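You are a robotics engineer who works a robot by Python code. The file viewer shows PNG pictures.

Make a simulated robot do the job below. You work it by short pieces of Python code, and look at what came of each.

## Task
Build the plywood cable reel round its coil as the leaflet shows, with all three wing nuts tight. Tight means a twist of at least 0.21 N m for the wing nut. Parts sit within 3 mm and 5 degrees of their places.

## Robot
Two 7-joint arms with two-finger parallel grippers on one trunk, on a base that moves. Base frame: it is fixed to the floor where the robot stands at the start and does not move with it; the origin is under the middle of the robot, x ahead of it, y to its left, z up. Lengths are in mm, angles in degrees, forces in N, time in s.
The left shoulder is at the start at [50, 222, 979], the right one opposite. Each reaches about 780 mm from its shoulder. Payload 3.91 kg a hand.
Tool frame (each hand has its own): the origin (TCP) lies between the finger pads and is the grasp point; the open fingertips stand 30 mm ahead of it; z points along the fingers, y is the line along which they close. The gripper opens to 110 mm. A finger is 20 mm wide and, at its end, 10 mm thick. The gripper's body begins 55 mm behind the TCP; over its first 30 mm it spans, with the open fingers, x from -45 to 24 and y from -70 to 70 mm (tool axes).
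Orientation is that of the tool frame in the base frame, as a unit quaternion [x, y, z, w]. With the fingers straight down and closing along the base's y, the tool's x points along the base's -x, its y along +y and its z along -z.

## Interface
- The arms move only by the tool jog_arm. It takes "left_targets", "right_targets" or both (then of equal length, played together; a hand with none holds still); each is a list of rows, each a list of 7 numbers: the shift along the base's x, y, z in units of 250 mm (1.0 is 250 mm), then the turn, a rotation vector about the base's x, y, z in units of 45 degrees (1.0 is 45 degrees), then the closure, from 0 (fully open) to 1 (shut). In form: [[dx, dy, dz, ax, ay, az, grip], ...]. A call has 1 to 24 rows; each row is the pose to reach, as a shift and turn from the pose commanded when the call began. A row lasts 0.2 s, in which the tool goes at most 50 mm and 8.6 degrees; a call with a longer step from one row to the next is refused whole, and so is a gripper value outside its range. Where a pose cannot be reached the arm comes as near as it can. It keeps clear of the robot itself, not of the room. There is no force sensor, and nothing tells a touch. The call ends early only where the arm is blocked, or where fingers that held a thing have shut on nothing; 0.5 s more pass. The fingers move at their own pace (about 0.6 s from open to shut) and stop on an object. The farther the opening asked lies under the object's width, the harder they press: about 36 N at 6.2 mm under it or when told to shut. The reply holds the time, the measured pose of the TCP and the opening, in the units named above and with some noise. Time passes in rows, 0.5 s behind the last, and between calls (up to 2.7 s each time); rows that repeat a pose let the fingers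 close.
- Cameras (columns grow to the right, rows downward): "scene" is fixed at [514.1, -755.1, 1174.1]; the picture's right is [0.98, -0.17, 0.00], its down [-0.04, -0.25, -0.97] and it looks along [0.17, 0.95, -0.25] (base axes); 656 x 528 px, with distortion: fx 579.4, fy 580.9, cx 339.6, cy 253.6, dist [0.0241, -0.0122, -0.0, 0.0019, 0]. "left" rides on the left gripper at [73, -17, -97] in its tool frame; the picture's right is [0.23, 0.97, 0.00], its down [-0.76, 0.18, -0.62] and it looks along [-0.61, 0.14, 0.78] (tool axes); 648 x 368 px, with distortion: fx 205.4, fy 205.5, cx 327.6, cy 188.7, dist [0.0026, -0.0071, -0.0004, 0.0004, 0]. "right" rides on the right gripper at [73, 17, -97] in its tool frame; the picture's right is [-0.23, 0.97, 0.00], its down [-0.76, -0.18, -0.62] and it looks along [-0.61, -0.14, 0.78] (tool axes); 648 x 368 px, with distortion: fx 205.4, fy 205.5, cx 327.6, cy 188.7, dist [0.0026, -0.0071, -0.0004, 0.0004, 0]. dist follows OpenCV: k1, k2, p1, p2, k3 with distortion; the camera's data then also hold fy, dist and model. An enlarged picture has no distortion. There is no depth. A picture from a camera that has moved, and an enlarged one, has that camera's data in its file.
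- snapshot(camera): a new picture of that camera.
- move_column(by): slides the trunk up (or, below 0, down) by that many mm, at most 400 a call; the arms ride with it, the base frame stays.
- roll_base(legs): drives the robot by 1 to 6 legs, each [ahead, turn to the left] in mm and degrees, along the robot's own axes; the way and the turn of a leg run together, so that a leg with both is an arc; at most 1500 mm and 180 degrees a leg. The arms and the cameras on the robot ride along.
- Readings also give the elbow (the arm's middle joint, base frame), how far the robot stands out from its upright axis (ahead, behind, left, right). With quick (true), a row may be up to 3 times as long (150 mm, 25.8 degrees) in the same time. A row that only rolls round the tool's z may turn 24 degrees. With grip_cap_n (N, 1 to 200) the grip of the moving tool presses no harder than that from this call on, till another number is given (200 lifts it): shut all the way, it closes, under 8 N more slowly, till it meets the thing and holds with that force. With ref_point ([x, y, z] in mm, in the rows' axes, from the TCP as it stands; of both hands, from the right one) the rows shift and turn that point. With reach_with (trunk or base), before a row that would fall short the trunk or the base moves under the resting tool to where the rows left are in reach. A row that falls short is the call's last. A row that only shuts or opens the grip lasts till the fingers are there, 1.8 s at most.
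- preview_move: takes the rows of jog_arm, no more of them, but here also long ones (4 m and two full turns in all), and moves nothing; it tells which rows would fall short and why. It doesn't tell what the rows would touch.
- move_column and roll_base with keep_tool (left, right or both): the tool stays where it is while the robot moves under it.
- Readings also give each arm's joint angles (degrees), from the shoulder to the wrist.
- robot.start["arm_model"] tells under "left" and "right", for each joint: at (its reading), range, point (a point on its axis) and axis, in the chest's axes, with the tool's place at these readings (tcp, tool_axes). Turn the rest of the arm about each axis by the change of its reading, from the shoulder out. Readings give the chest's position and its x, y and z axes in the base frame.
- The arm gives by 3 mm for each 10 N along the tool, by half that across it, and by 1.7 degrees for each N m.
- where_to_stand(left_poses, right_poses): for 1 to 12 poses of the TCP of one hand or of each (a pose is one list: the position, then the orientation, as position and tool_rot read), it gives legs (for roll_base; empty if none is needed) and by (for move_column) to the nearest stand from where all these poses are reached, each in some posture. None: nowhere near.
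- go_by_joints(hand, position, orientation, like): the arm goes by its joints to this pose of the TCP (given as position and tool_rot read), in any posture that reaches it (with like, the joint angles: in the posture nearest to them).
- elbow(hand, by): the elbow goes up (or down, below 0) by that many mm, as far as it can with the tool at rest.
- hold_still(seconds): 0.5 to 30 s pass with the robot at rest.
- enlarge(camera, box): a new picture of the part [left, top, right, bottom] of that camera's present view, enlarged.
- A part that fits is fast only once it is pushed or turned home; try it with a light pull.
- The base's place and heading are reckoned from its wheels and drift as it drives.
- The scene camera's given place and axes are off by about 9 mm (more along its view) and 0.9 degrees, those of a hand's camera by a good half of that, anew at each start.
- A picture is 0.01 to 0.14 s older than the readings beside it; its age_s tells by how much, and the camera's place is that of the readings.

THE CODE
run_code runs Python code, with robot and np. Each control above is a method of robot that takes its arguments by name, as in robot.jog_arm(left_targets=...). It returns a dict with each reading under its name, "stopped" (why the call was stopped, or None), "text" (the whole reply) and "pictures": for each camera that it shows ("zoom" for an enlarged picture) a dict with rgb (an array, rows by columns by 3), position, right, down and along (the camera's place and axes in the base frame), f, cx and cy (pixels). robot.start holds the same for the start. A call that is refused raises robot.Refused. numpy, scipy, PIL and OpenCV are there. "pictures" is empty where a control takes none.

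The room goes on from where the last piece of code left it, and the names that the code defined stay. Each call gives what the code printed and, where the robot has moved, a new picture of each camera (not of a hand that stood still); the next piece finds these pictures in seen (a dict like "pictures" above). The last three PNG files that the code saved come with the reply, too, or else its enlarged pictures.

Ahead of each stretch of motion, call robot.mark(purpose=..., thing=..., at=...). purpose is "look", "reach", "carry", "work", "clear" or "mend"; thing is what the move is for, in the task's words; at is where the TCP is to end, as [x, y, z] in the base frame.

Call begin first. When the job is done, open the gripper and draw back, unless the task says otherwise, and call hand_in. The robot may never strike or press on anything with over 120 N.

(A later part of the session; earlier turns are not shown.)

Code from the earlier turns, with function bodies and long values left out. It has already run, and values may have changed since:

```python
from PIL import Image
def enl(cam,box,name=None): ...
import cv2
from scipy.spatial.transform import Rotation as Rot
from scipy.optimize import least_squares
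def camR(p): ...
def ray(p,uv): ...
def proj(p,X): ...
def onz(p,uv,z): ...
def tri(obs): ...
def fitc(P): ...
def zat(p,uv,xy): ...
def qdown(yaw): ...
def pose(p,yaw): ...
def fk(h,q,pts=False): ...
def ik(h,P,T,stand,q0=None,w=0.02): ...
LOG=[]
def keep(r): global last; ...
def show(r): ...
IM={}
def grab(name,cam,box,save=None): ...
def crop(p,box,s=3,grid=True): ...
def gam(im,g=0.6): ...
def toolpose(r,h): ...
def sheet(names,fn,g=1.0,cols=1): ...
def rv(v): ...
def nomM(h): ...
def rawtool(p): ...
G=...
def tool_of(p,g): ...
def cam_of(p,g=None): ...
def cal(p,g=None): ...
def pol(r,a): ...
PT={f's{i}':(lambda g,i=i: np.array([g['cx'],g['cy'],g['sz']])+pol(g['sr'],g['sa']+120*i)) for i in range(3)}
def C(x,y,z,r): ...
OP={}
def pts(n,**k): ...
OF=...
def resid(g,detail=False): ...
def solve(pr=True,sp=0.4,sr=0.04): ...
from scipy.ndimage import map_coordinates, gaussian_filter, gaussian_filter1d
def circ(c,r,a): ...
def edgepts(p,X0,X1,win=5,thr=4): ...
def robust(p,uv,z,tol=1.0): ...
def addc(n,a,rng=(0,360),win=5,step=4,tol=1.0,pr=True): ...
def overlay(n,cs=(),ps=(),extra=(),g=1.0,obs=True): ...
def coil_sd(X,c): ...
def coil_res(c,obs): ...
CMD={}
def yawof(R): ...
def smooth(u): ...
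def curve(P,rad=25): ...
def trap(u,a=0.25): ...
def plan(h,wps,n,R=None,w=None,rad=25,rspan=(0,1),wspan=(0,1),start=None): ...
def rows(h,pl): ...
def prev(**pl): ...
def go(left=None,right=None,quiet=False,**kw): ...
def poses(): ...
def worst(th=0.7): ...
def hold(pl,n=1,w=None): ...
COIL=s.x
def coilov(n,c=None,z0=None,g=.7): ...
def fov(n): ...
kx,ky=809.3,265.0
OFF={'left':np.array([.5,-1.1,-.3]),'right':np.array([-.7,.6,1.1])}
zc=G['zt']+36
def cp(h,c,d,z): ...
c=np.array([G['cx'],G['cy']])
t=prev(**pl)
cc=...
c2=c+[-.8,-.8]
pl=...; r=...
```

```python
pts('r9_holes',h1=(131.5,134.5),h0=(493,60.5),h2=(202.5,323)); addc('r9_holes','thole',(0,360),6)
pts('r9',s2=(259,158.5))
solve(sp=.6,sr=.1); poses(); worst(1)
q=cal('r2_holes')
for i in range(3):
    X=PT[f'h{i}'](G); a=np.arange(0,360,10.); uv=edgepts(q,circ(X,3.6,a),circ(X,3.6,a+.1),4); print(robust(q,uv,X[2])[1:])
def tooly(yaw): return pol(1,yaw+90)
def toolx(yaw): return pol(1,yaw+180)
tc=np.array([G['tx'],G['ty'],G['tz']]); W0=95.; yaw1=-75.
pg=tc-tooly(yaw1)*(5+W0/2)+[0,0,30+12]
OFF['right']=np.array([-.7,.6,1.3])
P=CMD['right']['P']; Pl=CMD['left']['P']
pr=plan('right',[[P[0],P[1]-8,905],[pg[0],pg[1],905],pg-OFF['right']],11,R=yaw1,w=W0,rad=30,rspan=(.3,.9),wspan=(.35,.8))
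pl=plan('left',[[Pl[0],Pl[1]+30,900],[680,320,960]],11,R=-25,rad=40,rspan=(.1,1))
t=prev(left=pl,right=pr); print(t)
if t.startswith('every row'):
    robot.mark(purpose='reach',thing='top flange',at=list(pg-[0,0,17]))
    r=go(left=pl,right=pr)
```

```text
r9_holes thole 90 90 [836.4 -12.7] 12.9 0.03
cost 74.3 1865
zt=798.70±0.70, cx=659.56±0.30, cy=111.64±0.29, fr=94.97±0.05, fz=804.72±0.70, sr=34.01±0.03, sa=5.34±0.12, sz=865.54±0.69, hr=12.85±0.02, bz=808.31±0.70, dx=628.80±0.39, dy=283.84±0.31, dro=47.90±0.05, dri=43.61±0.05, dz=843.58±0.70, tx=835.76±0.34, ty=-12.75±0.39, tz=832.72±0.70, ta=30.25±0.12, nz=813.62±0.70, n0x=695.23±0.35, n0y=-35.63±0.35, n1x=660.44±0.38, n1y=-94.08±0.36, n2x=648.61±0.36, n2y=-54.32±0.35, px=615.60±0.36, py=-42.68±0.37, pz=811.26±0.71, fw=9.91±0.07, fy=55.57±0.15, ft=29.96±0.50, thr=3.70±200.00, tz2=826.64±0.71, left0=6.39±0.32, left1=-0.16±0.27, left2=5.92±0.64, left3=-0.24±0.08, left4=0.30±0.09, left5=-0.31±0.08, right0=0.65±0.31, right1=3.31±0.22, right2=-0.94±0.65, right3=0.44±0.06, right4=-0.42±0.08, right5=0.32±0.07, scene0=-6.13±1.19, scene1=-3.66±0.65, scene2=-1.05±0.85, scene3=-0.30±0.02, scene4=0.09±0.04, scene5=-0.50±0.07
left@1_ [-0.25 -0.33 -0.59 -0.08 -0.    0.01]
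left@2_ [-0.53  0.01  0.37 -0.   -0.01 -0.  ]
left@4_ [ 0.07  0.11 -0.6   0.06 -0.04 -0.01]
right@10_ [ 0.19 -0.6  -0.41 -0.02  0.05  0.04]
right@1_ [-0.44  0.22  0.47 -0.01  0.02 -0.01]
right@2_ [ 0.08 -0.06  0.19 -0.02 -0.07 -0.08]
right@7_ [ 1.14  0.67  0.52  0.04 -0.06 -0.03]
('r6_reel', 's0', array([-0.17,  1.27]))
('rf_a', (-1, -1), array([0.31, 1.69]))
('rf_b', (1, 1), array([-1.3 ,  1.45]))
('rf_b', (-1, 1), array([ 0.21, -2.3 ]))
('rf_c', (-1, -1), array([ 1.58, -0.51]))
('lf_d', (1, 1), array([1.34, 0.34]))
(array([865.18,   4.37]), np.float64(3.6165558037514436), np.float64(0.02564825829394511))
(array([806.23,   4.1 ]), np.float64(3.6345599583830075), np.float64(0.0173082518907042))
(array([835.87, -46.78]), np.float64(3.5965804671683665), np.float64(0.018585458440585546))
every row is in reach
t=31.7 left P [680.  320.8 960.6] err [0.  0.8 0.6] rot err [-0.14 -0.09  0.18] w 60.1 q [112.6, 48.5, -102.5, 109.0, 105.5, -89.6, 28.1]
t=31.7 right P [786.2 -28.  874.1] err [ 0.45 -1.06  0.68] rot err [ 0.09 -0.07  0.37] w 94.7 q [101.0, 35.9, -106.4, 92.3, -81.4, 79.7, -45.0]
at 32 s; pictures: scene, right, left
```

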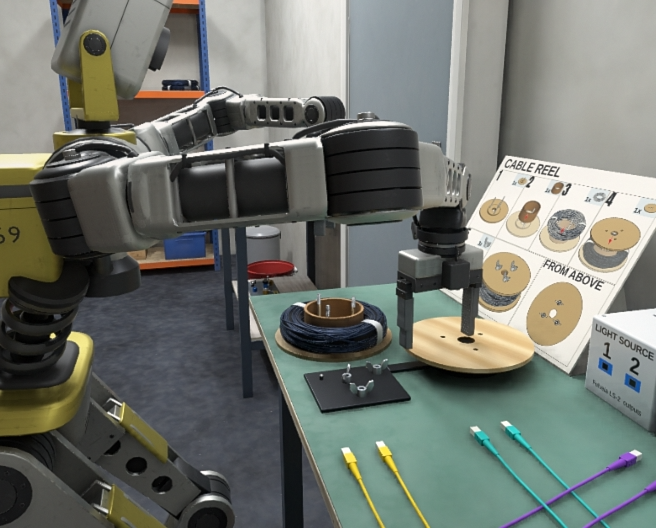

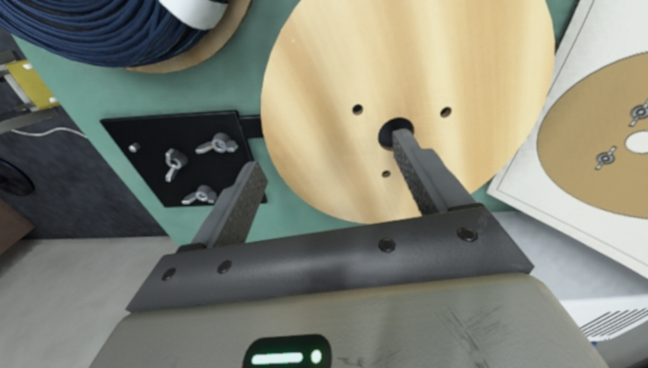

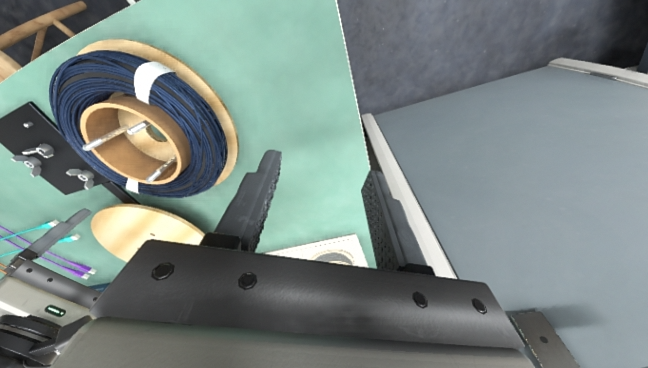

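```python
grab('r12_holes','right',[340,98,465,184]); grab('r12_nuts','right',[120,125,250,210]); grab('s12','scene',[395,300,505,375]); grab('l12_reel','left',[70,90,200,190]); grab('l12_nuts','left',[0,115,120,200]); grab('l12_coil','left',[40,35,245,205])
def fingerpts(p,sy):
    P,T=tool_of(p,G); w=LOG[p['pose']][p['cam']+'_width']
    return [P+T@np.array([sx*10,sy*(G['fy']-55+w/2+d),30]) for sx in (1,-1) for d in (0,9.5)]
F=fingerpts(IM['r12_holes'],1)+fingerpts(IM['r12_holes'],-1)
sheet([overlay('r12_holes',['thole'],['h0','h1','h2']+F,g=.7),overlay('r12_nuts',[],['n0','n1','n2','pin']),overlay('l12_reel',[],['s0','s1','s2']),overlay('l12_nuts',[],['n0','n1','n2','pin'])],'a.png',cols=2)
sheet([overlay('s12',['thole'],['h0','h1','h2']+F,g=.7),coilov('l12_coil',np.r_[G['cx'],G['cy'],COIL[2:]],G['fz'])],'b.png',cols=2)
```

```text
at 32 s; pictures: a.png, b.png
```

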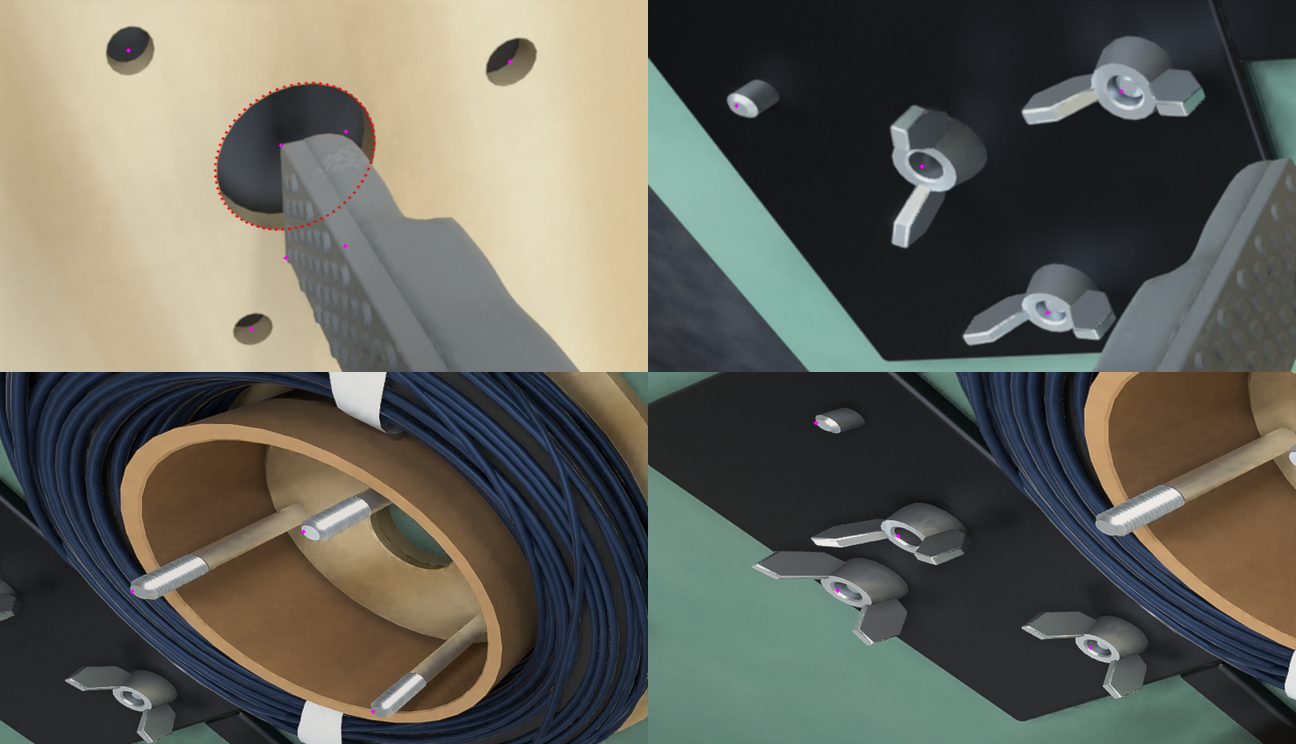

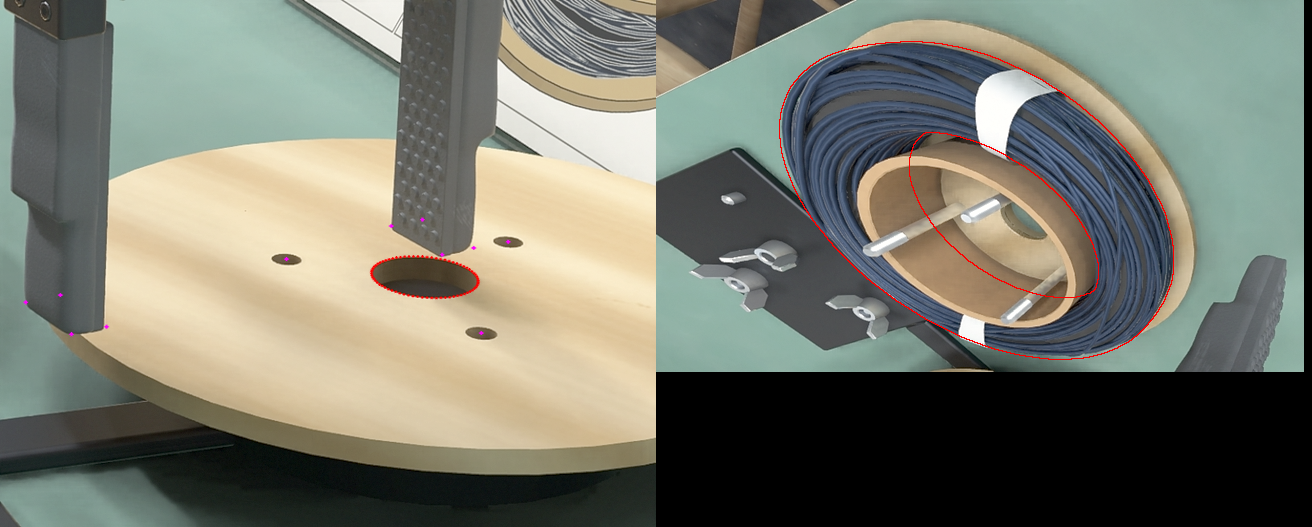

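```python
def holec(n,X,r=3.6,win=4,tol=.8):
    q=cal(n); a=np.arange(0,360,8.); uv=edgepts(q,circ(X,r,a),circ(X,r,a+.1),win); u,c,rr,s=robust(q,uv,X[2],tol)
    return proj(q,np.r_[c,X[2]])[0],len(u),rr
for i in range(3):
    u,n,rr=holec('r12_holes',PT[f'h{i}'](G)); OP[('r12_holes',f'h{i}')]=u; print(u,n,rr)
addc('r12_holes','thole',(0,360),4)
pts('r12_nuts',n0=(476,91),n1=(401,312),n2=(276.5,165.5),pin=(92,104))
pts('l12_reel',s2=(139,219),s1=(311,161),s0=(379.5,339))
pts('l12_nuts',n0=(449,276),n1=(195,219),n2=(257,164),pin=(175,51))
OF[('r12_holes',1,1)]=(280.5,145)
solve(pr=False,sp=.7,sr=.1); poses(); worst(1)
tc=np.array([G['tx'],G['ty'],G['tz']])
P,T=tool_of(IM['r12_holes'],G); print('tool',P,'cmd',CMD['right']['P'],'yaw',yawof(Rot.from_matrix(T)),'hole in tool',T.T@(tc-P), 'z axis',T[:,2]*57.3)
```

```text
[510.62  62.  ] 45 3.6535209076118864
[129.65  50.82] 45 3.657713458735441
[252.42 328.87] 45 3.6296469740985313
r12_holes thole 90 70 [836.01 -12.86] 12.84 0.03
cost 80.0 1977
left@13_ [-0.52 -1.35  0.22  0.01 -0.02 -0.01]
left@1_ [-0.19 -0.19 -0.67 -0.08 -0.    0.01]
left@2_ [-0.4   0.16  0.27  0.   -0.01 -0.  ]
left@4_ [ 0.18  0.23 -0.71  0.07 -0.03 -0.03]
right@10_ [ 0.27 -0.49 -0.45 -0.02  0.04  0.03]
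right@13_ [-0.14  0.22  0.14  0.01  0.06  0.01]
right@1_ [-0.38  0.34  0.45  0.    0.01 -0.01]
right@2_ [ 0.18  0.    0.16 -0.02 -0.08 -0.08]
right@7_ [ 1.35  0.79  0.49  0.03 -0.08 -0.03]
('r6_reel', 's0', array([-0.21,  1.2 ]))
('lf_a', (1, -1), array([-0.28,  1.01]))
('rf_a', (-1, -1), array([0.34, 1.68]))
('rf_b', (1, 1), array([-1.31,  1.37]))
('rf_b', (-1, 1), array([ 0.24, -2.27]))
('rf_c', (-1, -1), array([ 1.55, -0.49]))
('lf_d', (1, 1), array([1.39, 0.23]))
tool [785.52 -27.68 873.77] cmd [785.75 -26.94 873.42] yaw -74.76299847263071 hole in tool [ 1.14 52.49 41.21] z axis [  0.04   0.12 -57.3 ]
at 32 s; pictures: none, as the robot has not moved
```

```python
tgt=CMD['right']['P']+T@np.array([1.1,0.6,16.7])
a=plan('right',[tgt+[0,0,9],tgt],5,rad=4)
r=go(right=a)
if r['right_position'][2]-tgt[2]<3 and not r['stopped']:
    r=go(right=hold(CMD['right'],1,w=70),grip_cap_n=30)
grab('r13_holes','right',[340,105,480,200]); grab('s13','scene',[395,300,505,375])
sheet([overlay('r13_holes',['thole'],['h0','h1','h2'],g=.7),overlay('s13',['thole','top'],['h0','h1','h2'],g=.7)],'a.png',cols=2)
```

```text
t=33.1 right P [785.5 -24.9 857.7] err [-0.55  0.78  0.98] rot err [ 0.02 -0.16  0.27] w 94.7 q [99.2, 35.2, -107.0, 91.7, -82.7, 78.1, -44.6]
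t=33.9 right P [785.6 -24.9 857.7] err [-0.45  0.78  0.98] rot err [ 0.09 -0.07  0.27] w 84.9 q [99.2, 35.2, -107.0, 91.7, -82.7, 78.1, -44.6]
at 34 s; pictures: scene, right, a.png
```

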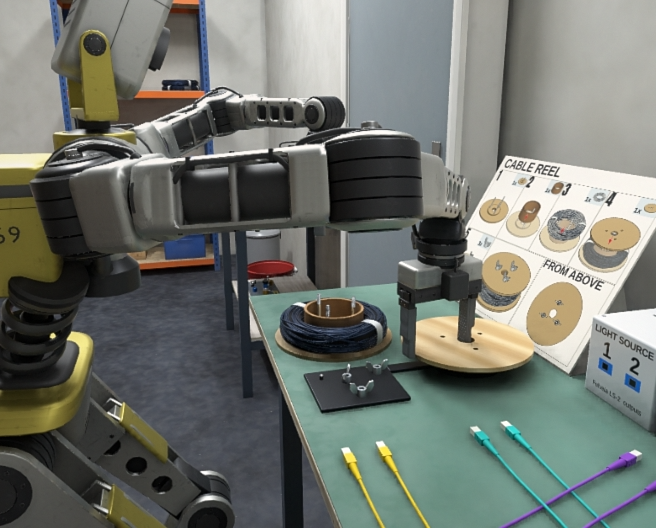

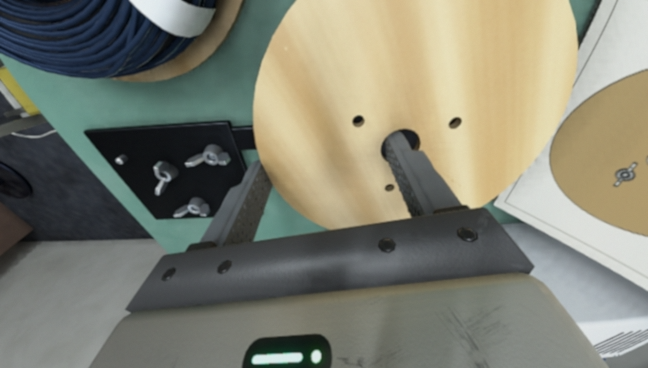

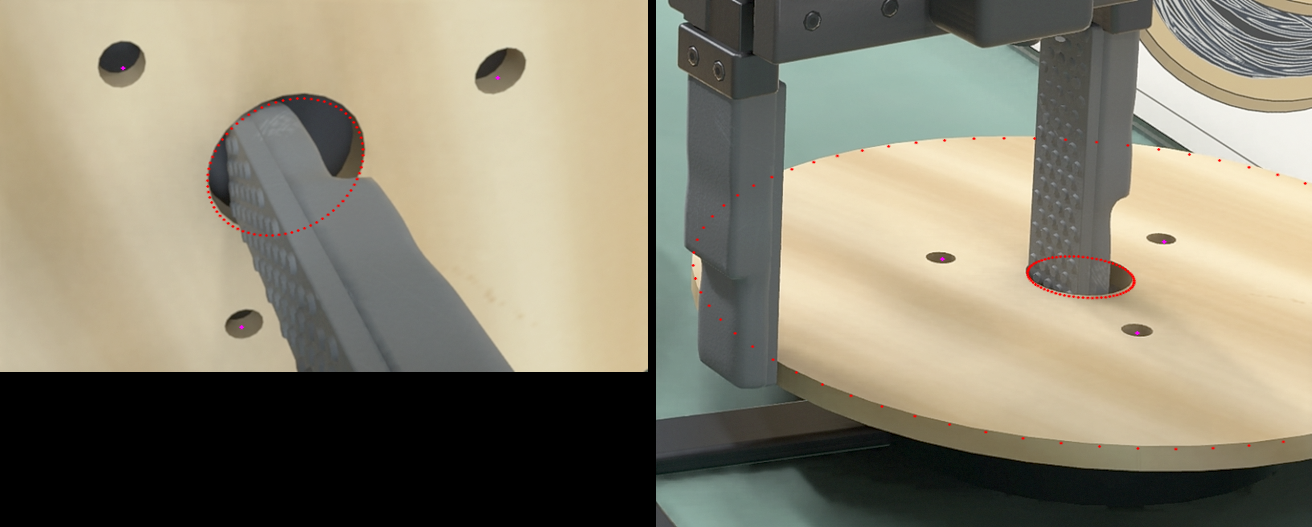

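```python
robot.mark(purpose='carry',thing='top flange onto the studs',at=[609,121,880])
r=go(right=plan('right',[CMD['right']['P']+[0,0,35]],6))
grab('r14_holes','right',[340,105,480,200]); grab('r14_all','right',[240,0,600,235]); grab('s14','scene',[392,280,545,380])
def fitdisc(rim,holes,x0,win=6,it=3,pr=True):
    # x: centre(3), tilt x, tilt y, angle ; rim: [(img,(a0,a1))], holes: [(img,idx)]
    x=np.array(x0,float)
    def W(x,L): return (rv([x[3],x[4],0])@rv([0,0,x[5]])@np.atleast_2d(L).T).T+x[:3]
    for k in range(it):
        obs=[]; w=win if k==0 else 3
        items=[(n,np.zeros(3),95.,np.arange(a[0],a[1],3.)-x[5]) for n,a in rim]+[(n,pol(34,120*i),3.62,np.arange(0,360,15.)) for n,i in holes]
        for n,c0,rr,a in items:
            q=cal(n); L0=circ(c0,rr,a); L1=circ(c0,rr,a+.1); U=[];A=[];B=[]
            for l0,l1 in zip(L0,L1):
                u=edgepts(q,W(x,l0),W(x,l1),w)
                if len(u): U.append(u[0]);A.append(l0);B.append(l1)
            if U: obs.append((q,np.array(U),np.array(A),np.array(B)))
        def f(x,parts=False):
            o=[]
            for q,U,A,B in obs:
                a0=proj(q,W(x,A)); t=proj(q,W(x,B))-a0; t/=np.linalg.norm(t,axis=1)[:,None]; d=U-a0; o.append(d[:,0]*t[:,1]-d[:,1]*t[:,0])
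            return o if parts else np.concatenate(o)
        s=least_squares(f,x,loss='cauchy',f_scale=2 if k==0 else .7); x=s.x
    if pr: print('disc',x,[(len(e),round(float(np.median(np.abs(e))),2)) for e in f(x,True)])
    return x,W
x0=[G['tx'],G['ty'],G['tz']+35,0,0,31.2]
xa,W=fitdisc([('r14_all',(-20,40)),('r14_all',(140,260))],[('r14_holes',i) for i in range(3)],x0,win=8)
xb,W=fitdisc([('s14',(0,360))],[('s14',i) for i in range(3)],x0,win=4)
def discov(n,x,g=.8): 
    X=np.vstack([W(x,circ([0,0,0],95,np.arange(0,360,5.)))]+[W(x,circ(pol(34,120*i),3.62,np.arange(0,360,40.))) for i in range(3)])
    return overlay(n,extra=proj(cal(n),X),g=g)
sheet([discov('r14_holes',xa),discov('r14_all',xa),discov('s14',xa)],'a.png',cols=2)
```

```text
t=35.4 right P [784.8 -26.1 893.8] err [-1.25 -0.42  2.08] rot err [-0.    0.    0.27] w 84.6 q [103.6, 35.5, -106.4, 91.9, -79.1, 81.3, -45.3]
disc [834.8  -12.99 868.18   0.12   0.05  30.88] [(20, 0.16), (36, 0.23), (24, 0.27), (24, 0.22), (24, 0.12)]
disc [835.41 -12.13 867.92  -0.05  -0.05  30.86] [(99, 0.1), (24, 0.11), (24, 0.08), (24, 0.07)]
at 35 s; pictures: scene, right, a.png
```

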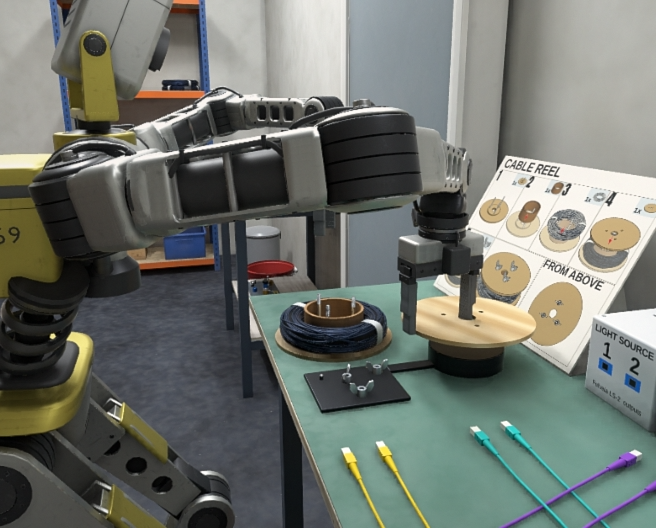

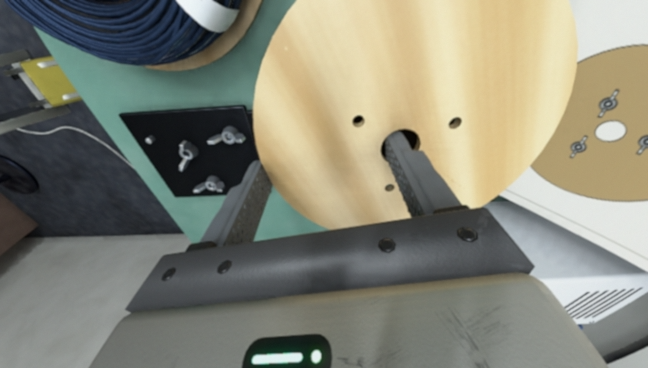

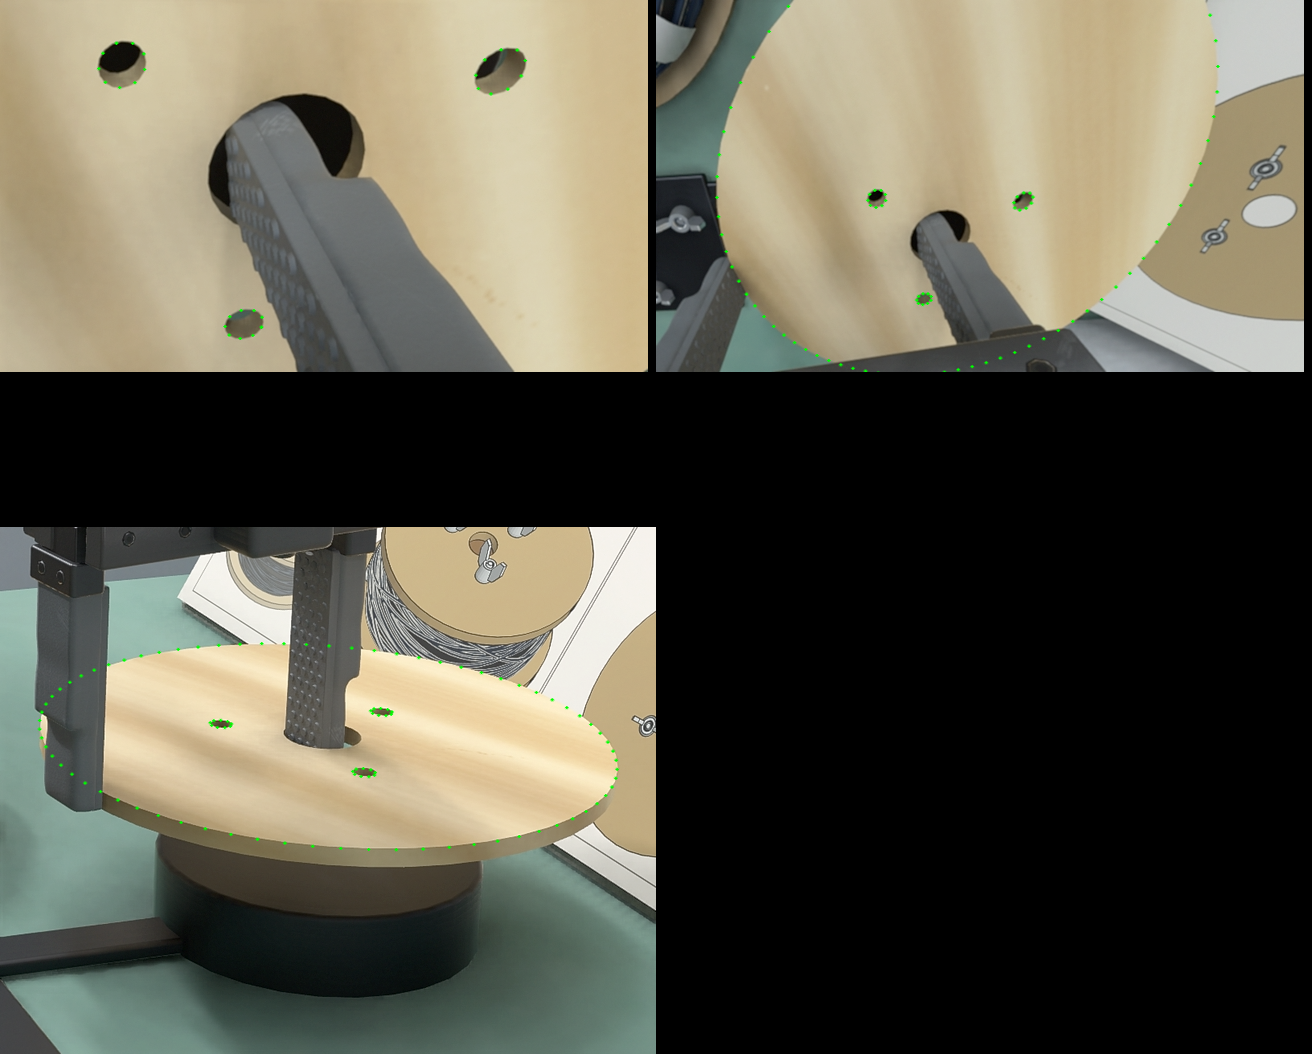

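```python
def disc_to(xnow,xt):
    dR=Rot.from_euler('z',xt[3]-xnow[5],degrees=True)
    return np.array(xt[:3])+dR.apply(CMD['right']['P']-xnow[:3]),dR*CMD['right']['R']
print({k:round(G[k],2) for k in ('cx','cy','fz','sz','sa')})
Pt,Rt=disc_to(xb,[G['cx'],G['cy'],G['sz']+10,G['sa']]); P=CMD['right']['P']
pr=plan('right',[[P[0]-25,P[1]+20,Pt[2]+22],Pt+[0,0,22],Pt],13,R=Rt,rad=20,rspan=(.1,.85))
t=prev(right=pr); print(t)
if t.startswith('every row'):
    r=go(right=pr)
    grab('r15_holes','right',[340,105,480,200]); grab('r15_all','right',[240,0,600,235]); grab('s15','scene',[268,262,398,366]); grab('l15','left',[0,50,230,235])
    x0=[G['cx'],G['cy'],G['sz']+10,0,0,G['sa']]
    xa,W=fitdisc([('r15_all',(-45,15)),('r15_all',(115,235))],[('r15_holes',i) for i in range(3)],x0,win=8)
    xb,W=fitdisc([('s15',(0,360))],[('s15',i) for i in range(3)],x0,win=4)
    xc,W=fitdisc([('l15',(0,360))],[('l15',i) for i in range(3)],xb,win=4)
    sheet([discov('r15_holes',xa),discov('l15',xc),discov('s15',xb)],'a.png',cols=2)
```

```text
{'cx': np.float64(659.68), 'cy': np.float64(111.75), 'fz': np.float64(804.6), 'sz': np.float64(865.42), 'sa': np.float64(5.29)}
every row is in reach
t=38.4 right P [609.8 122.  900.2] err [0.49 1.17 0.98] rot err [-0.01 -0.16  0.11] w 84.6 q [109.1, 14.0, -103.4, 113.6, -76.2, 75.1, 22.1]
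disc [660.69 111.91 875.84  -0.05  -0.07   5.02] [(20, 0.22), (34, 0.15), (24, 0.23), (24, 0.31), (24, 0.13)]
disc [660.05 112.25 875.66  -0.14  -0.16   5.1 ] [(117, 0.09), (24, 0.13), (24, 0.12), (24, 0.07)]
disc [660.55 112.41 874.99  -0.13  -0.36   5.19] [(112, 0.12), (24, 0.12), (24, 0.04), (24, 0.09)]
at 38 s; pictures: scene, right, a.png
```

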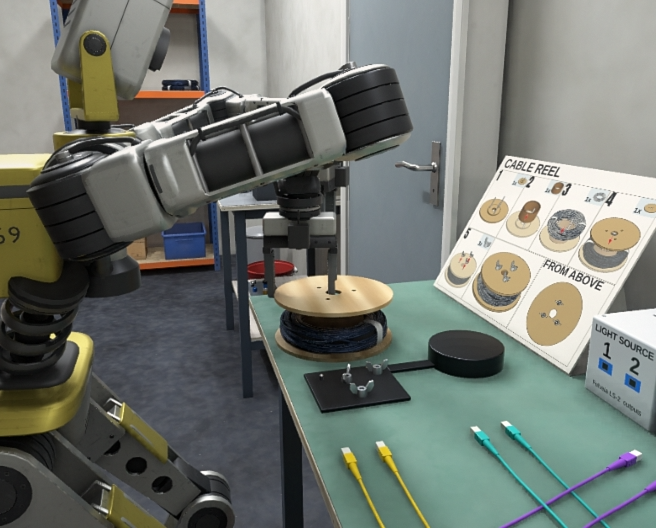

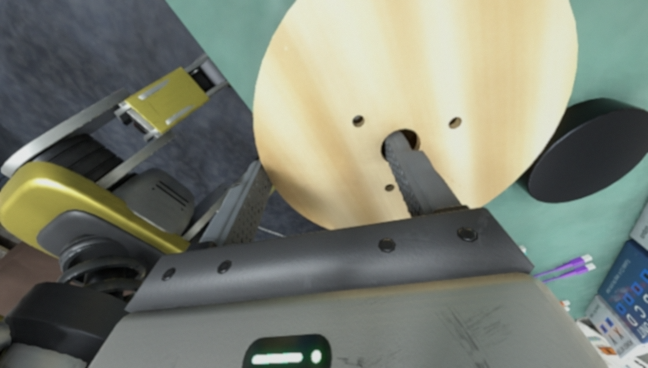

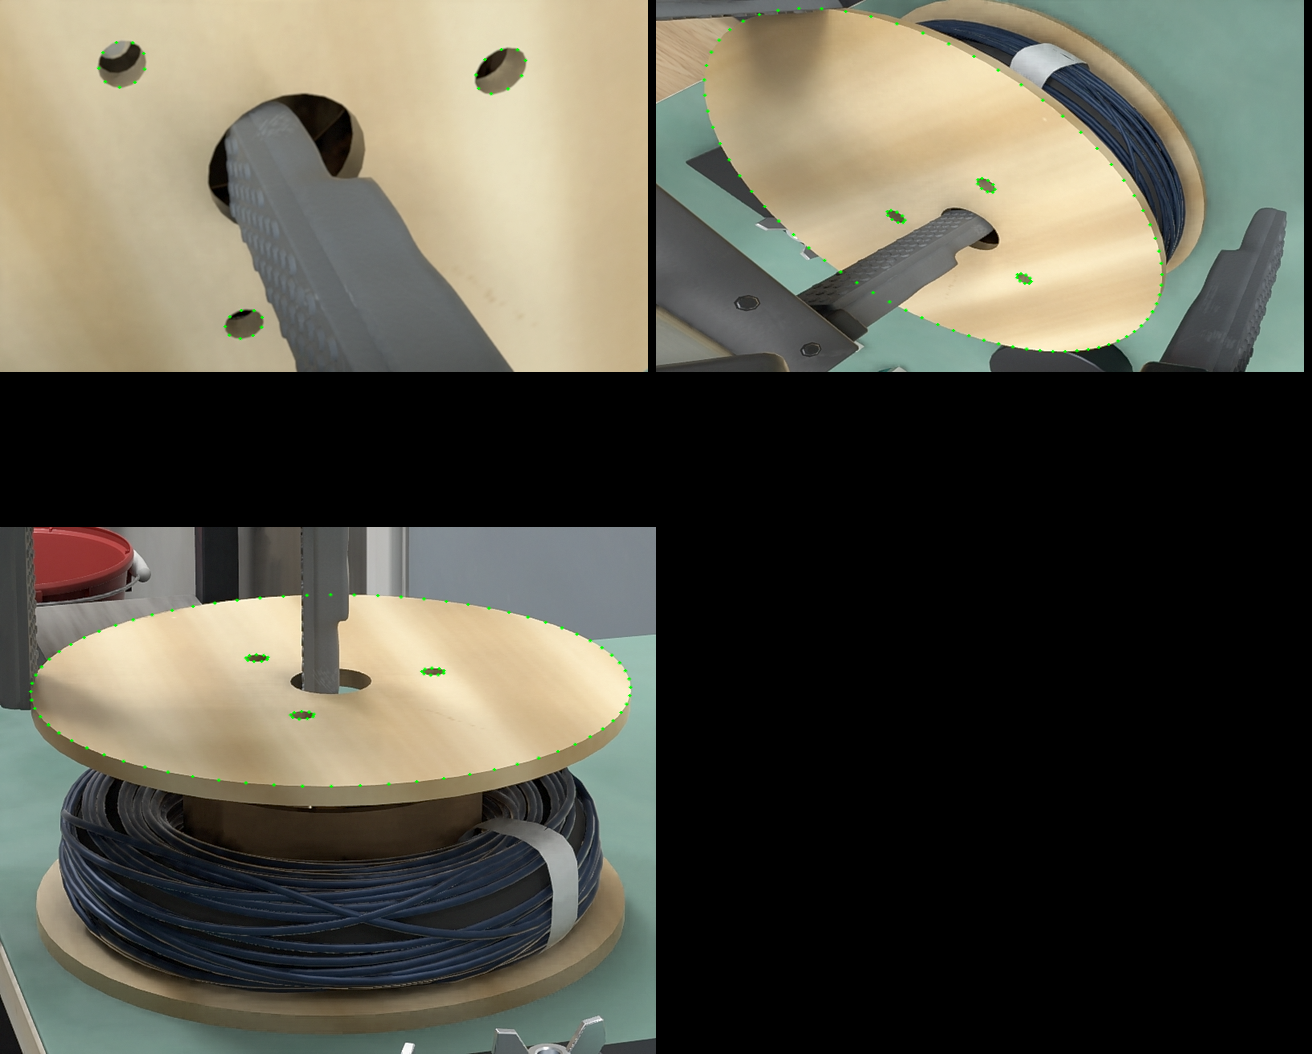

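```python
xm=xb.copy(); xm[0]+=.1
Pt,Rt=disc_to(xm,[G['cx'],G['cy'],G['fz']+51-1.5,G['sa']])
r=go(right=plan('right',[Pt+[0,0,19.5],Pt],8,R=Rt,rad=1,rspan=(0,.3)))
grab('r16_holes','right',[340,105,480,200]); grab('s16','scene',[268,270,398,374])
x0=[G['cx'],G['cy'],G['fz']+51,0,0,G['sa']]
xb,W=fitdisc([('s16',(0,360))],[('s16',i) for i in range(3)],x0,win=4)
sheet([overlay('r16_holes',[],['s0','s1','s2']),discov('s16',np.array(x0))],'a.png',cols=2)
```

```text
t=40.0 right P [609.4 120.9 880.7] err [0.59 0.73 3.03] rot err [-0.03 -0.32 -0.07] w 84.6 q [107.1, 13.5, -105.5, 114.1, -79.2, 73.2, 23.2]
disc [659.36 111.46 855.69  -0.08  -0.29   5.12] [(117, 0.09), (24, 0.18), (20, 0.04), (24, 0.26)]
at 40 s; pictures: scene, right, a.png
```

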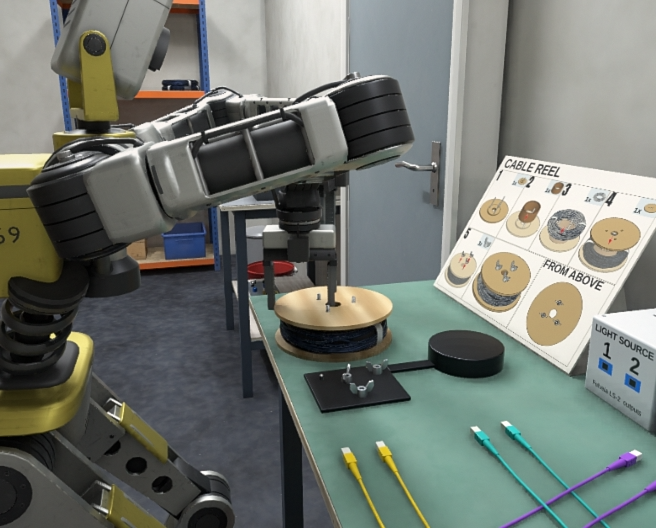

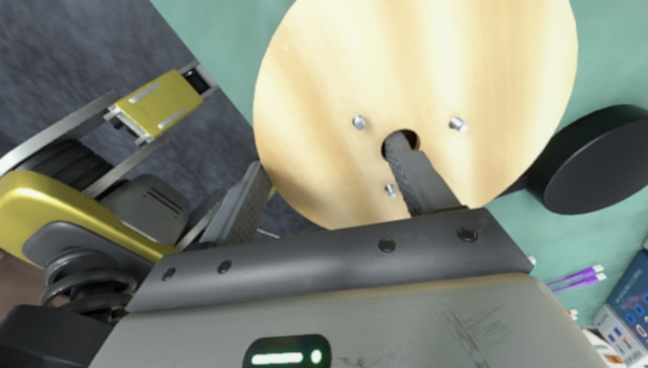

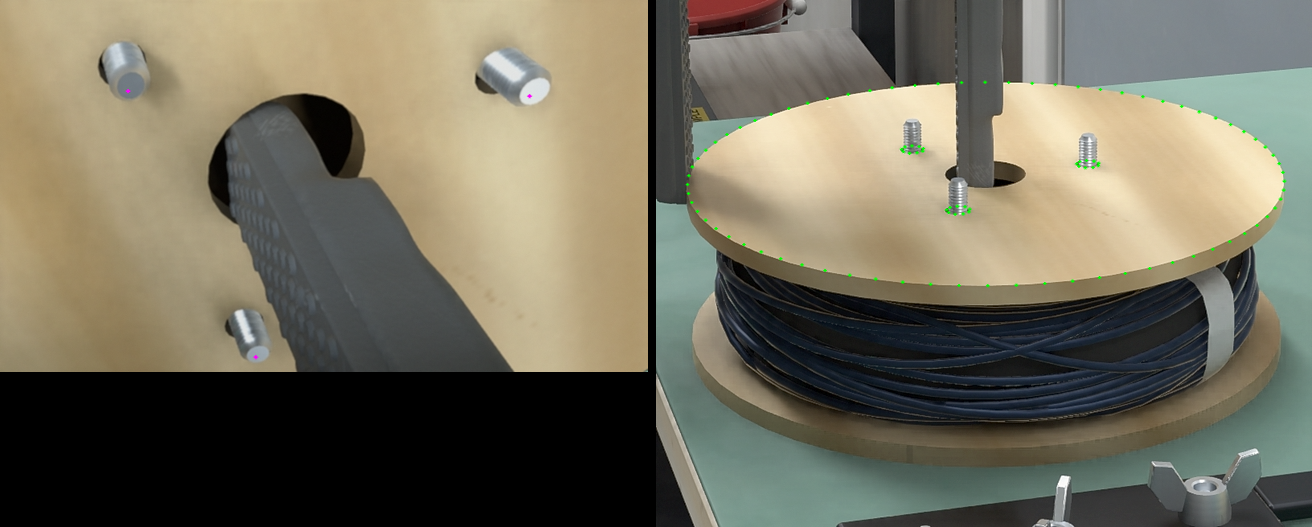

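```python
pts('r16_holes',s1=(129,85),s0=(535,92),s2=(257.5,353.5))
solve(pr=False,sp=.7,sr=.1)
qs=cal('s_n1'); qr=cal('r2_nuts'); q12=cal('r12_nuts')
wing={0:[((377,92),(380,97),(1037-648,116)),((531,72),(494,159),(1193-648,102))],1:[((237,282),(152,289),(977-648,336)),((405,260),(262,332),(1098-648,328))],2:[((172,192),(168,150),(903-648,236)),((209,121),(255,47),(901-648,131))]}
NY={}
for i,ws in wing.items():
    X=[tri([(qs,a),(qr,b),(q12,c)]) for a,b,c in ws]; d=X[1][0]-X[0][0]; NY[i]=np.degrees(np.arctan2(d[1],d[0]))
    print(i,PT[f'n{i}'](G),X[0][0],X[1][0],X[0][1],X[1][1],'span',np.linalg.norm(d),'yaw',NY[i])
def inplane(q,uv,c,yaw,off=0):
    o,d=ray(q,uv); n=pol(1,yaw+90); t=((c+off*n-o)@n)/(d@n); X=o+t*d-c; return round(X@pol(1,yaw),1),round(X[2],1)
c=PT['n1'](G)
print('right wing',[inplane(qs,u,c,NY[1],-1.4) for u in [(362,321),(392,268),(424,262),(428,296),(404,341),(370,358)]])
print('left wing',[inplane(qs,u,c,NY[1],-1.4) for u in [(286,332),(257,287),(223,287),(219,324),(247,364),(279,371)]])
print('hub',[inplane(qs,u,c,-12,0) for u in [(281,321),(361,321),(272,378),(371,378),(299,321),(344,321)]])
print('plate z',zat(cal('s_nuts'),(97,245),PT['pin'](G)))
p=grab('s_thread','scene',[300,280,356,325]); 
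Image.fromarray(np.hstack([crop(IM['s_boss'],[235,140,305,260],8),crop(IM['s_n1'],[205,240,440,420],4)[:720].repeat(1,0).__array__() if False else cv2.resize(IM['s_n1']['rgb'][210:450,205:445],None,fx=4,fy=4,interpolation=cv2.INTER_CUBIC)])).save('a.png')
col=IM['s_boss']['rgb'][165:243,258:280].astype(float).mean((1,2)); col-=gaussian_filter1d(col,4); F=np.abs(np.fft.rfft(col*np.hanning(len(col)),4096)); k=np.argmax(F); per=4096/k
s2=PT['s2'](G); print('thread pitch',(zat(cal('s_boss'),(269,170),s2)-zat(cal('s_boss'),(269,240),s2))/70*per)
```

```text
cost 83.4 1989
0 [695.44 -35.53 813.44] [682.14 -36.7  821.79] [709.76 -34.19 820.52] [0.43 0.58 0.23] [1.52 0.97 1.83] span 27.76210320862981 yaw 5.189026093052515
1 [660.52 -94.04 813.44] [647.75 -94.84 821.45] [674.79 -92.02 820.64] [0.05 0.11 0.1 ] [1.01 0.21 0.81] span 27.1911227709833 yaw 5.97106550742477
2 [648.76 -54.18 813.44] [643.71 -66.13 822.05] [654.55 -40.98 821.3 ] [0.17 0.22 0.36] [0.17 0.37 0.37] span 27.394532332046168 yaw 66.66497830579975
right wing [(np.float64(6.0), np.float64(-0.2)), (np.float64(10.6), np.float64(7.7)), (np.float64(15.7), np.float64(7.9)), (np.float64(16.4), np.float64(2.3)), (np.float64(12.7), np.float64(-4.5)), (np.float64(7.4), np.float64(-6.5))]
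left wing [(np.float64(-5.8), np.float64(-0.2)), (np.float64(-10.3), np.float64(7.7)), (np.float64(-15.6), np.float64(8.5)), (np.float64(-16.2), np.float64(2.6)), (np.float64(-11.8), np.float64(-4.5)), (np.float64(-6.8), np.float64(-6.4))]
hub [(np.float64(-5.8), np.float64(-0.1)), (np.float64(6.0), np.float64(0.0)), (np.float64(-7.1), np.float64(-9.4)), (np.float64(7.6), np.float64(-9.2)), (np.float64(-3.1), np.float64(-0.1)), (np.float64(3.5), np.float64(0.0))]
plate z 804.2838647148952
thread pitch 1.0025079544161273
at 40 s; pictures: a.png
```

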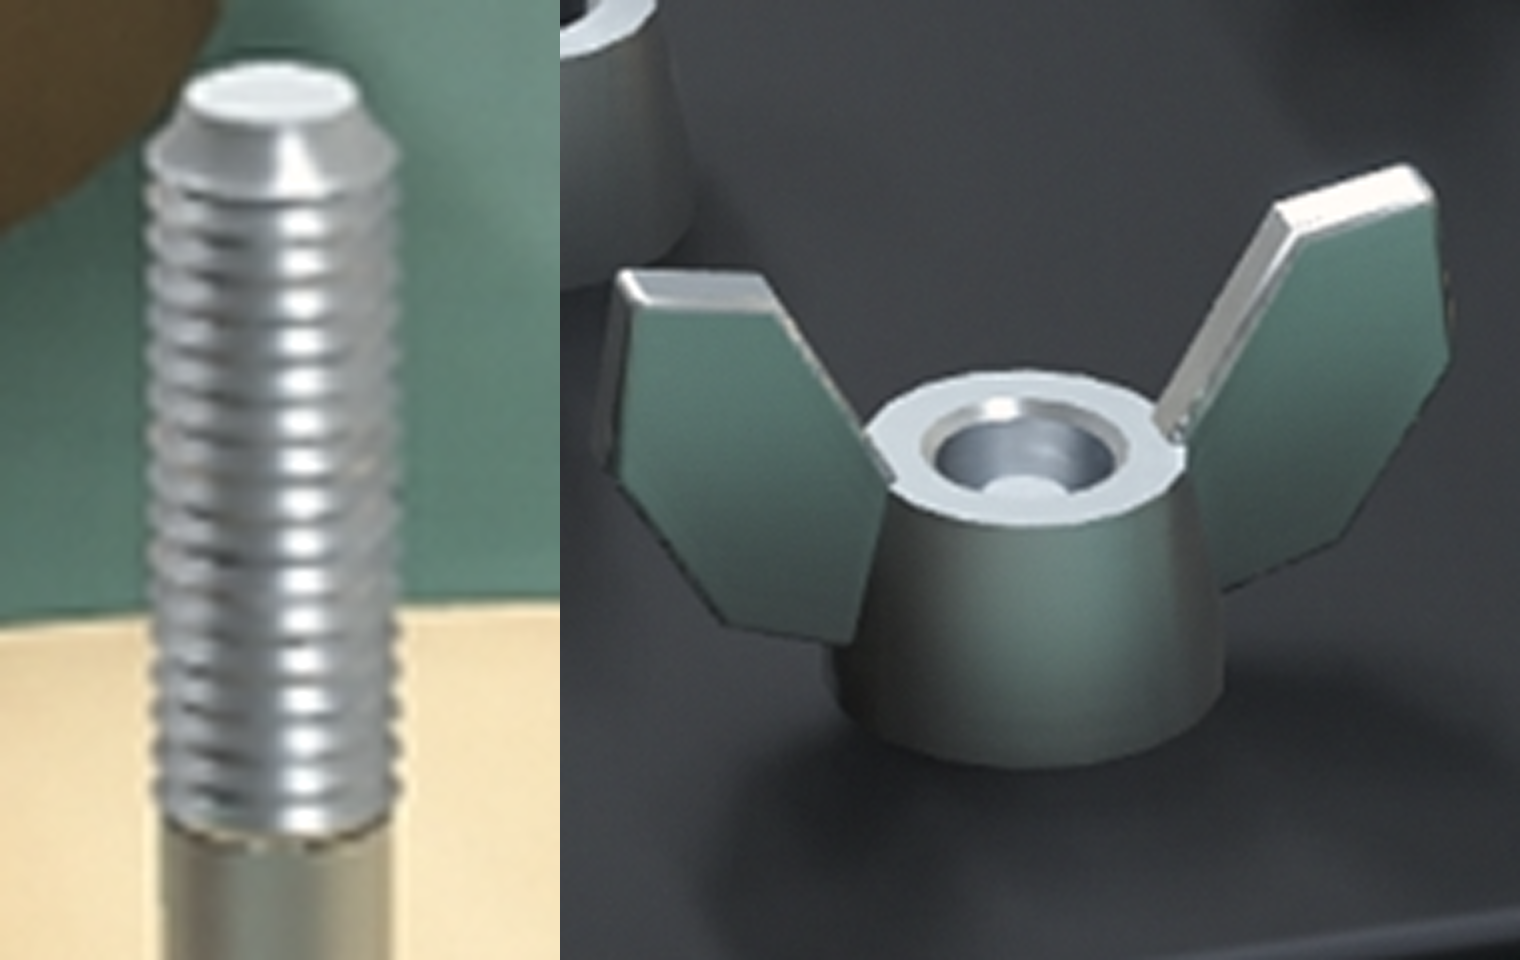

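```python
P=CMD['right']['P']
robot.mark(purpose='clear',thing='top flange',at=list(P+[0,0,40]))
r=go(right=hold(CMD['right'],1,w=93))
OFF['right']=np.array([0.,.5,1.1])
n0=PT['n0'](G); pg=n0+[0,0,26+22]-OFF['right']
pr=plan('right',[P+[0,0,48],[pg[0],pg[1],P[2]+48],pg],13,R=5.5-90,w=44,rad=28,rspan=(.3,.8),wspan=(.35,.7))
print([np.round(s['P']).tolist() for s in pr])
t=prev(right=pr); print(t)
robot.mark(purpose='reach',thing='first wing nut',at=list(n0+[0,0,26]))
r=go(right=pr)
grab('r17','right',[265,85,395,170]); grab('s17','scene',[325,345,420,405])
sheet([overlay('r17',[],['n0','n1','n2']+fingerpts(IM['r17'],1)+fingerpts(IM['r17'],-1),g=.7),overlay('s17',[],['n0','n1','n2']+fingerpts(IM['r17'],1)+fingerpts(IM['r17'],-1),g=.7)],'a.png',cols=2)
```

```text
t=40.6 right P [609.2 120.4 879.8] err [0.39 0.23 2.13] rot err [-0.03 -0.32 -0.07] w 92.7 q [107.0, 13.4, -105.7, 114.1, -79.4, 73.1, 23.3]
[[609.0, 120.0, 882.0], [609.0, 120.0, 895.0], [610.0, 118.0, 914.0], [620.0, 100.0, 926.0], [634.0, 76.0, 926.0], [648.0, 49.0, 926.0], [664.0, 21.0, 926.0], [678.0, -5.0, 926.0], [692.0, -29.0, 920.0], [695.0, -36.0, 897.0], [695.0, -36.0, 878.0], [695.0, -36.0, 865.0], [695.0, -36.0, 860.0]]
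every row is in reach
t=43.5 right P [694.9 -35.2 861.9] err [-0.54  0.83  1.56] rot err [ 0.15  0.17 -0.07] w 43.7 q [103.5, 44.0, -109.7, 115.3, -85.3, 76.6, -20.4]
at 44 s; pictures: scene, right, a.png
```

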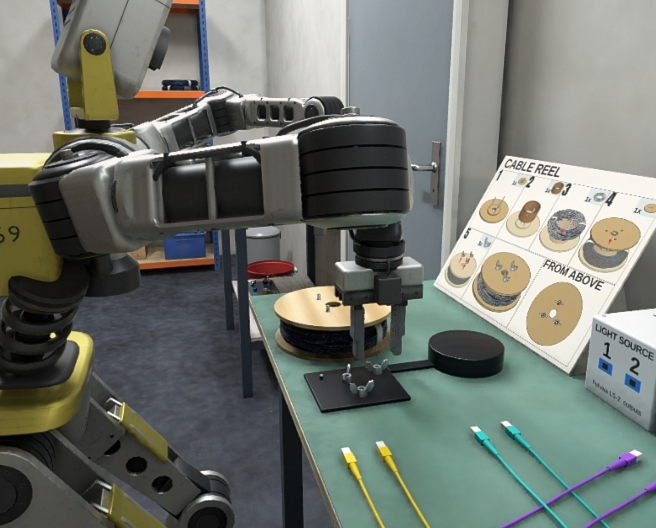

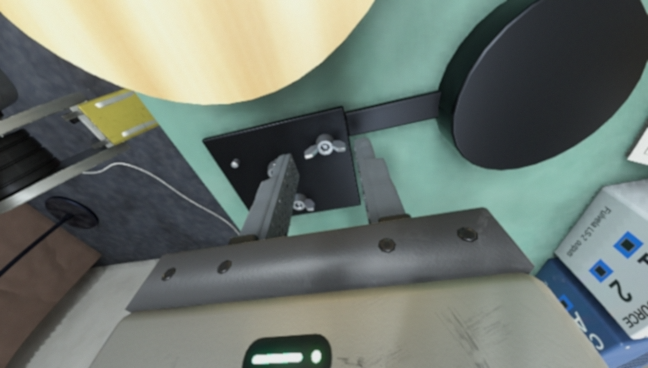

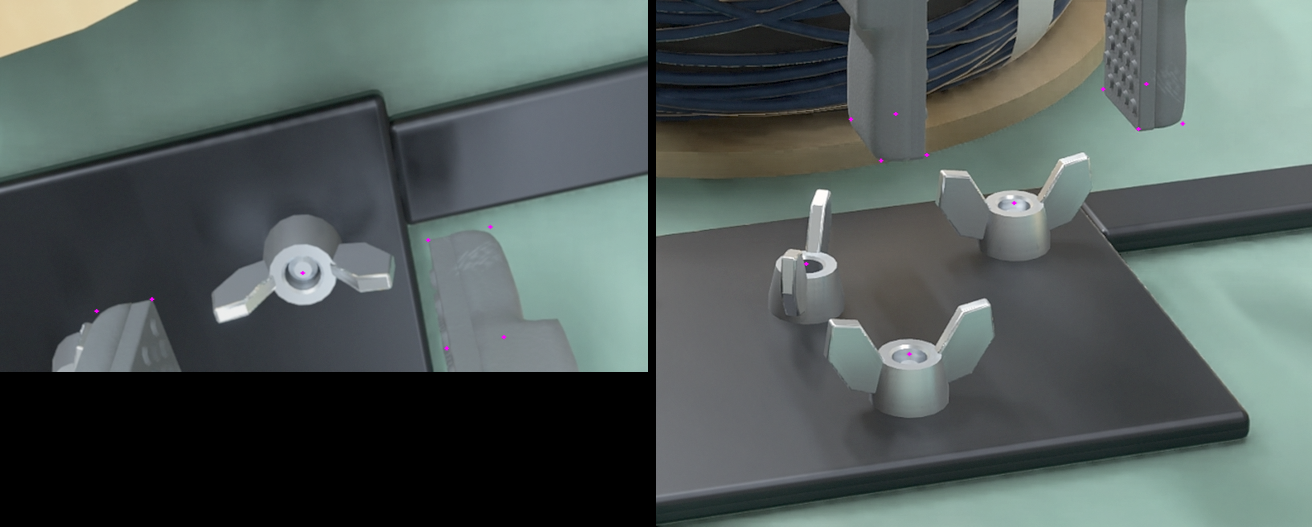

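```python
pts('r17',n0=(302.5,274.5))
def rel(n,uv,z):
    X=onz(cal(n),uv,z); P,T=tool_of(IM[n],G); return X-P,T.T@(X-P)
d,dt=rel('r17',(302.5,274.5),G['nz']); print(d,dt)
tgt=CMD['right']['P']+d+[0,0,26]
a=plan('right',[tgt],4); a+=hold(a,1,w=20)
r=go(right=a,grip_cap_n=30)
grab('r18a','right',[272,140,380,201])
robot.mark(purpose='carry',thing='first wing nut to the far stud',at=list(PT['s1'](G)+[0,0,34]))
r=go(right=plan('right',[tgt+[0,0,22]],4))
grab('r18','right',[272,140,380,201]); grab('s18','scene',[325,330,420,390])
def axispts(n,zs=(26,35.3)):
    P,T=tool_of(IM[n],G); return [P+T[:,2]*zz for zz in zs]
sheet([overlay('r18',[],axispts('r18'),g=.7),overlay('s18',[],axispts('r18'),g=.7),overlay('r18a',[],axispts('r18a'),g=.7)],'a.png',cols=2)
```

```text
[ -0.37  -0.43 -47.89] [-0.44 -0.26 47.89]
t=45.3 right P [695.2 -36.9 838.6] err [ 0.14 -0.45  0.15] rot err [ 0.16  0.01 -0.15] w 31.7 q [100.9, 43.7, -111.0, 115.1, -88.4, 74.5, -19.8]
t=46.4 right P [694.6 -36.  860.8] err [-0.46  0.45  0.35] rot err [ 0.16  0.01 -0.07] w 31.7 q [103.1, 44.3, -109.2, 115.6, -85.7, 76.9, -20.3]
at 46 s; pictures: scene, right, a.png
```

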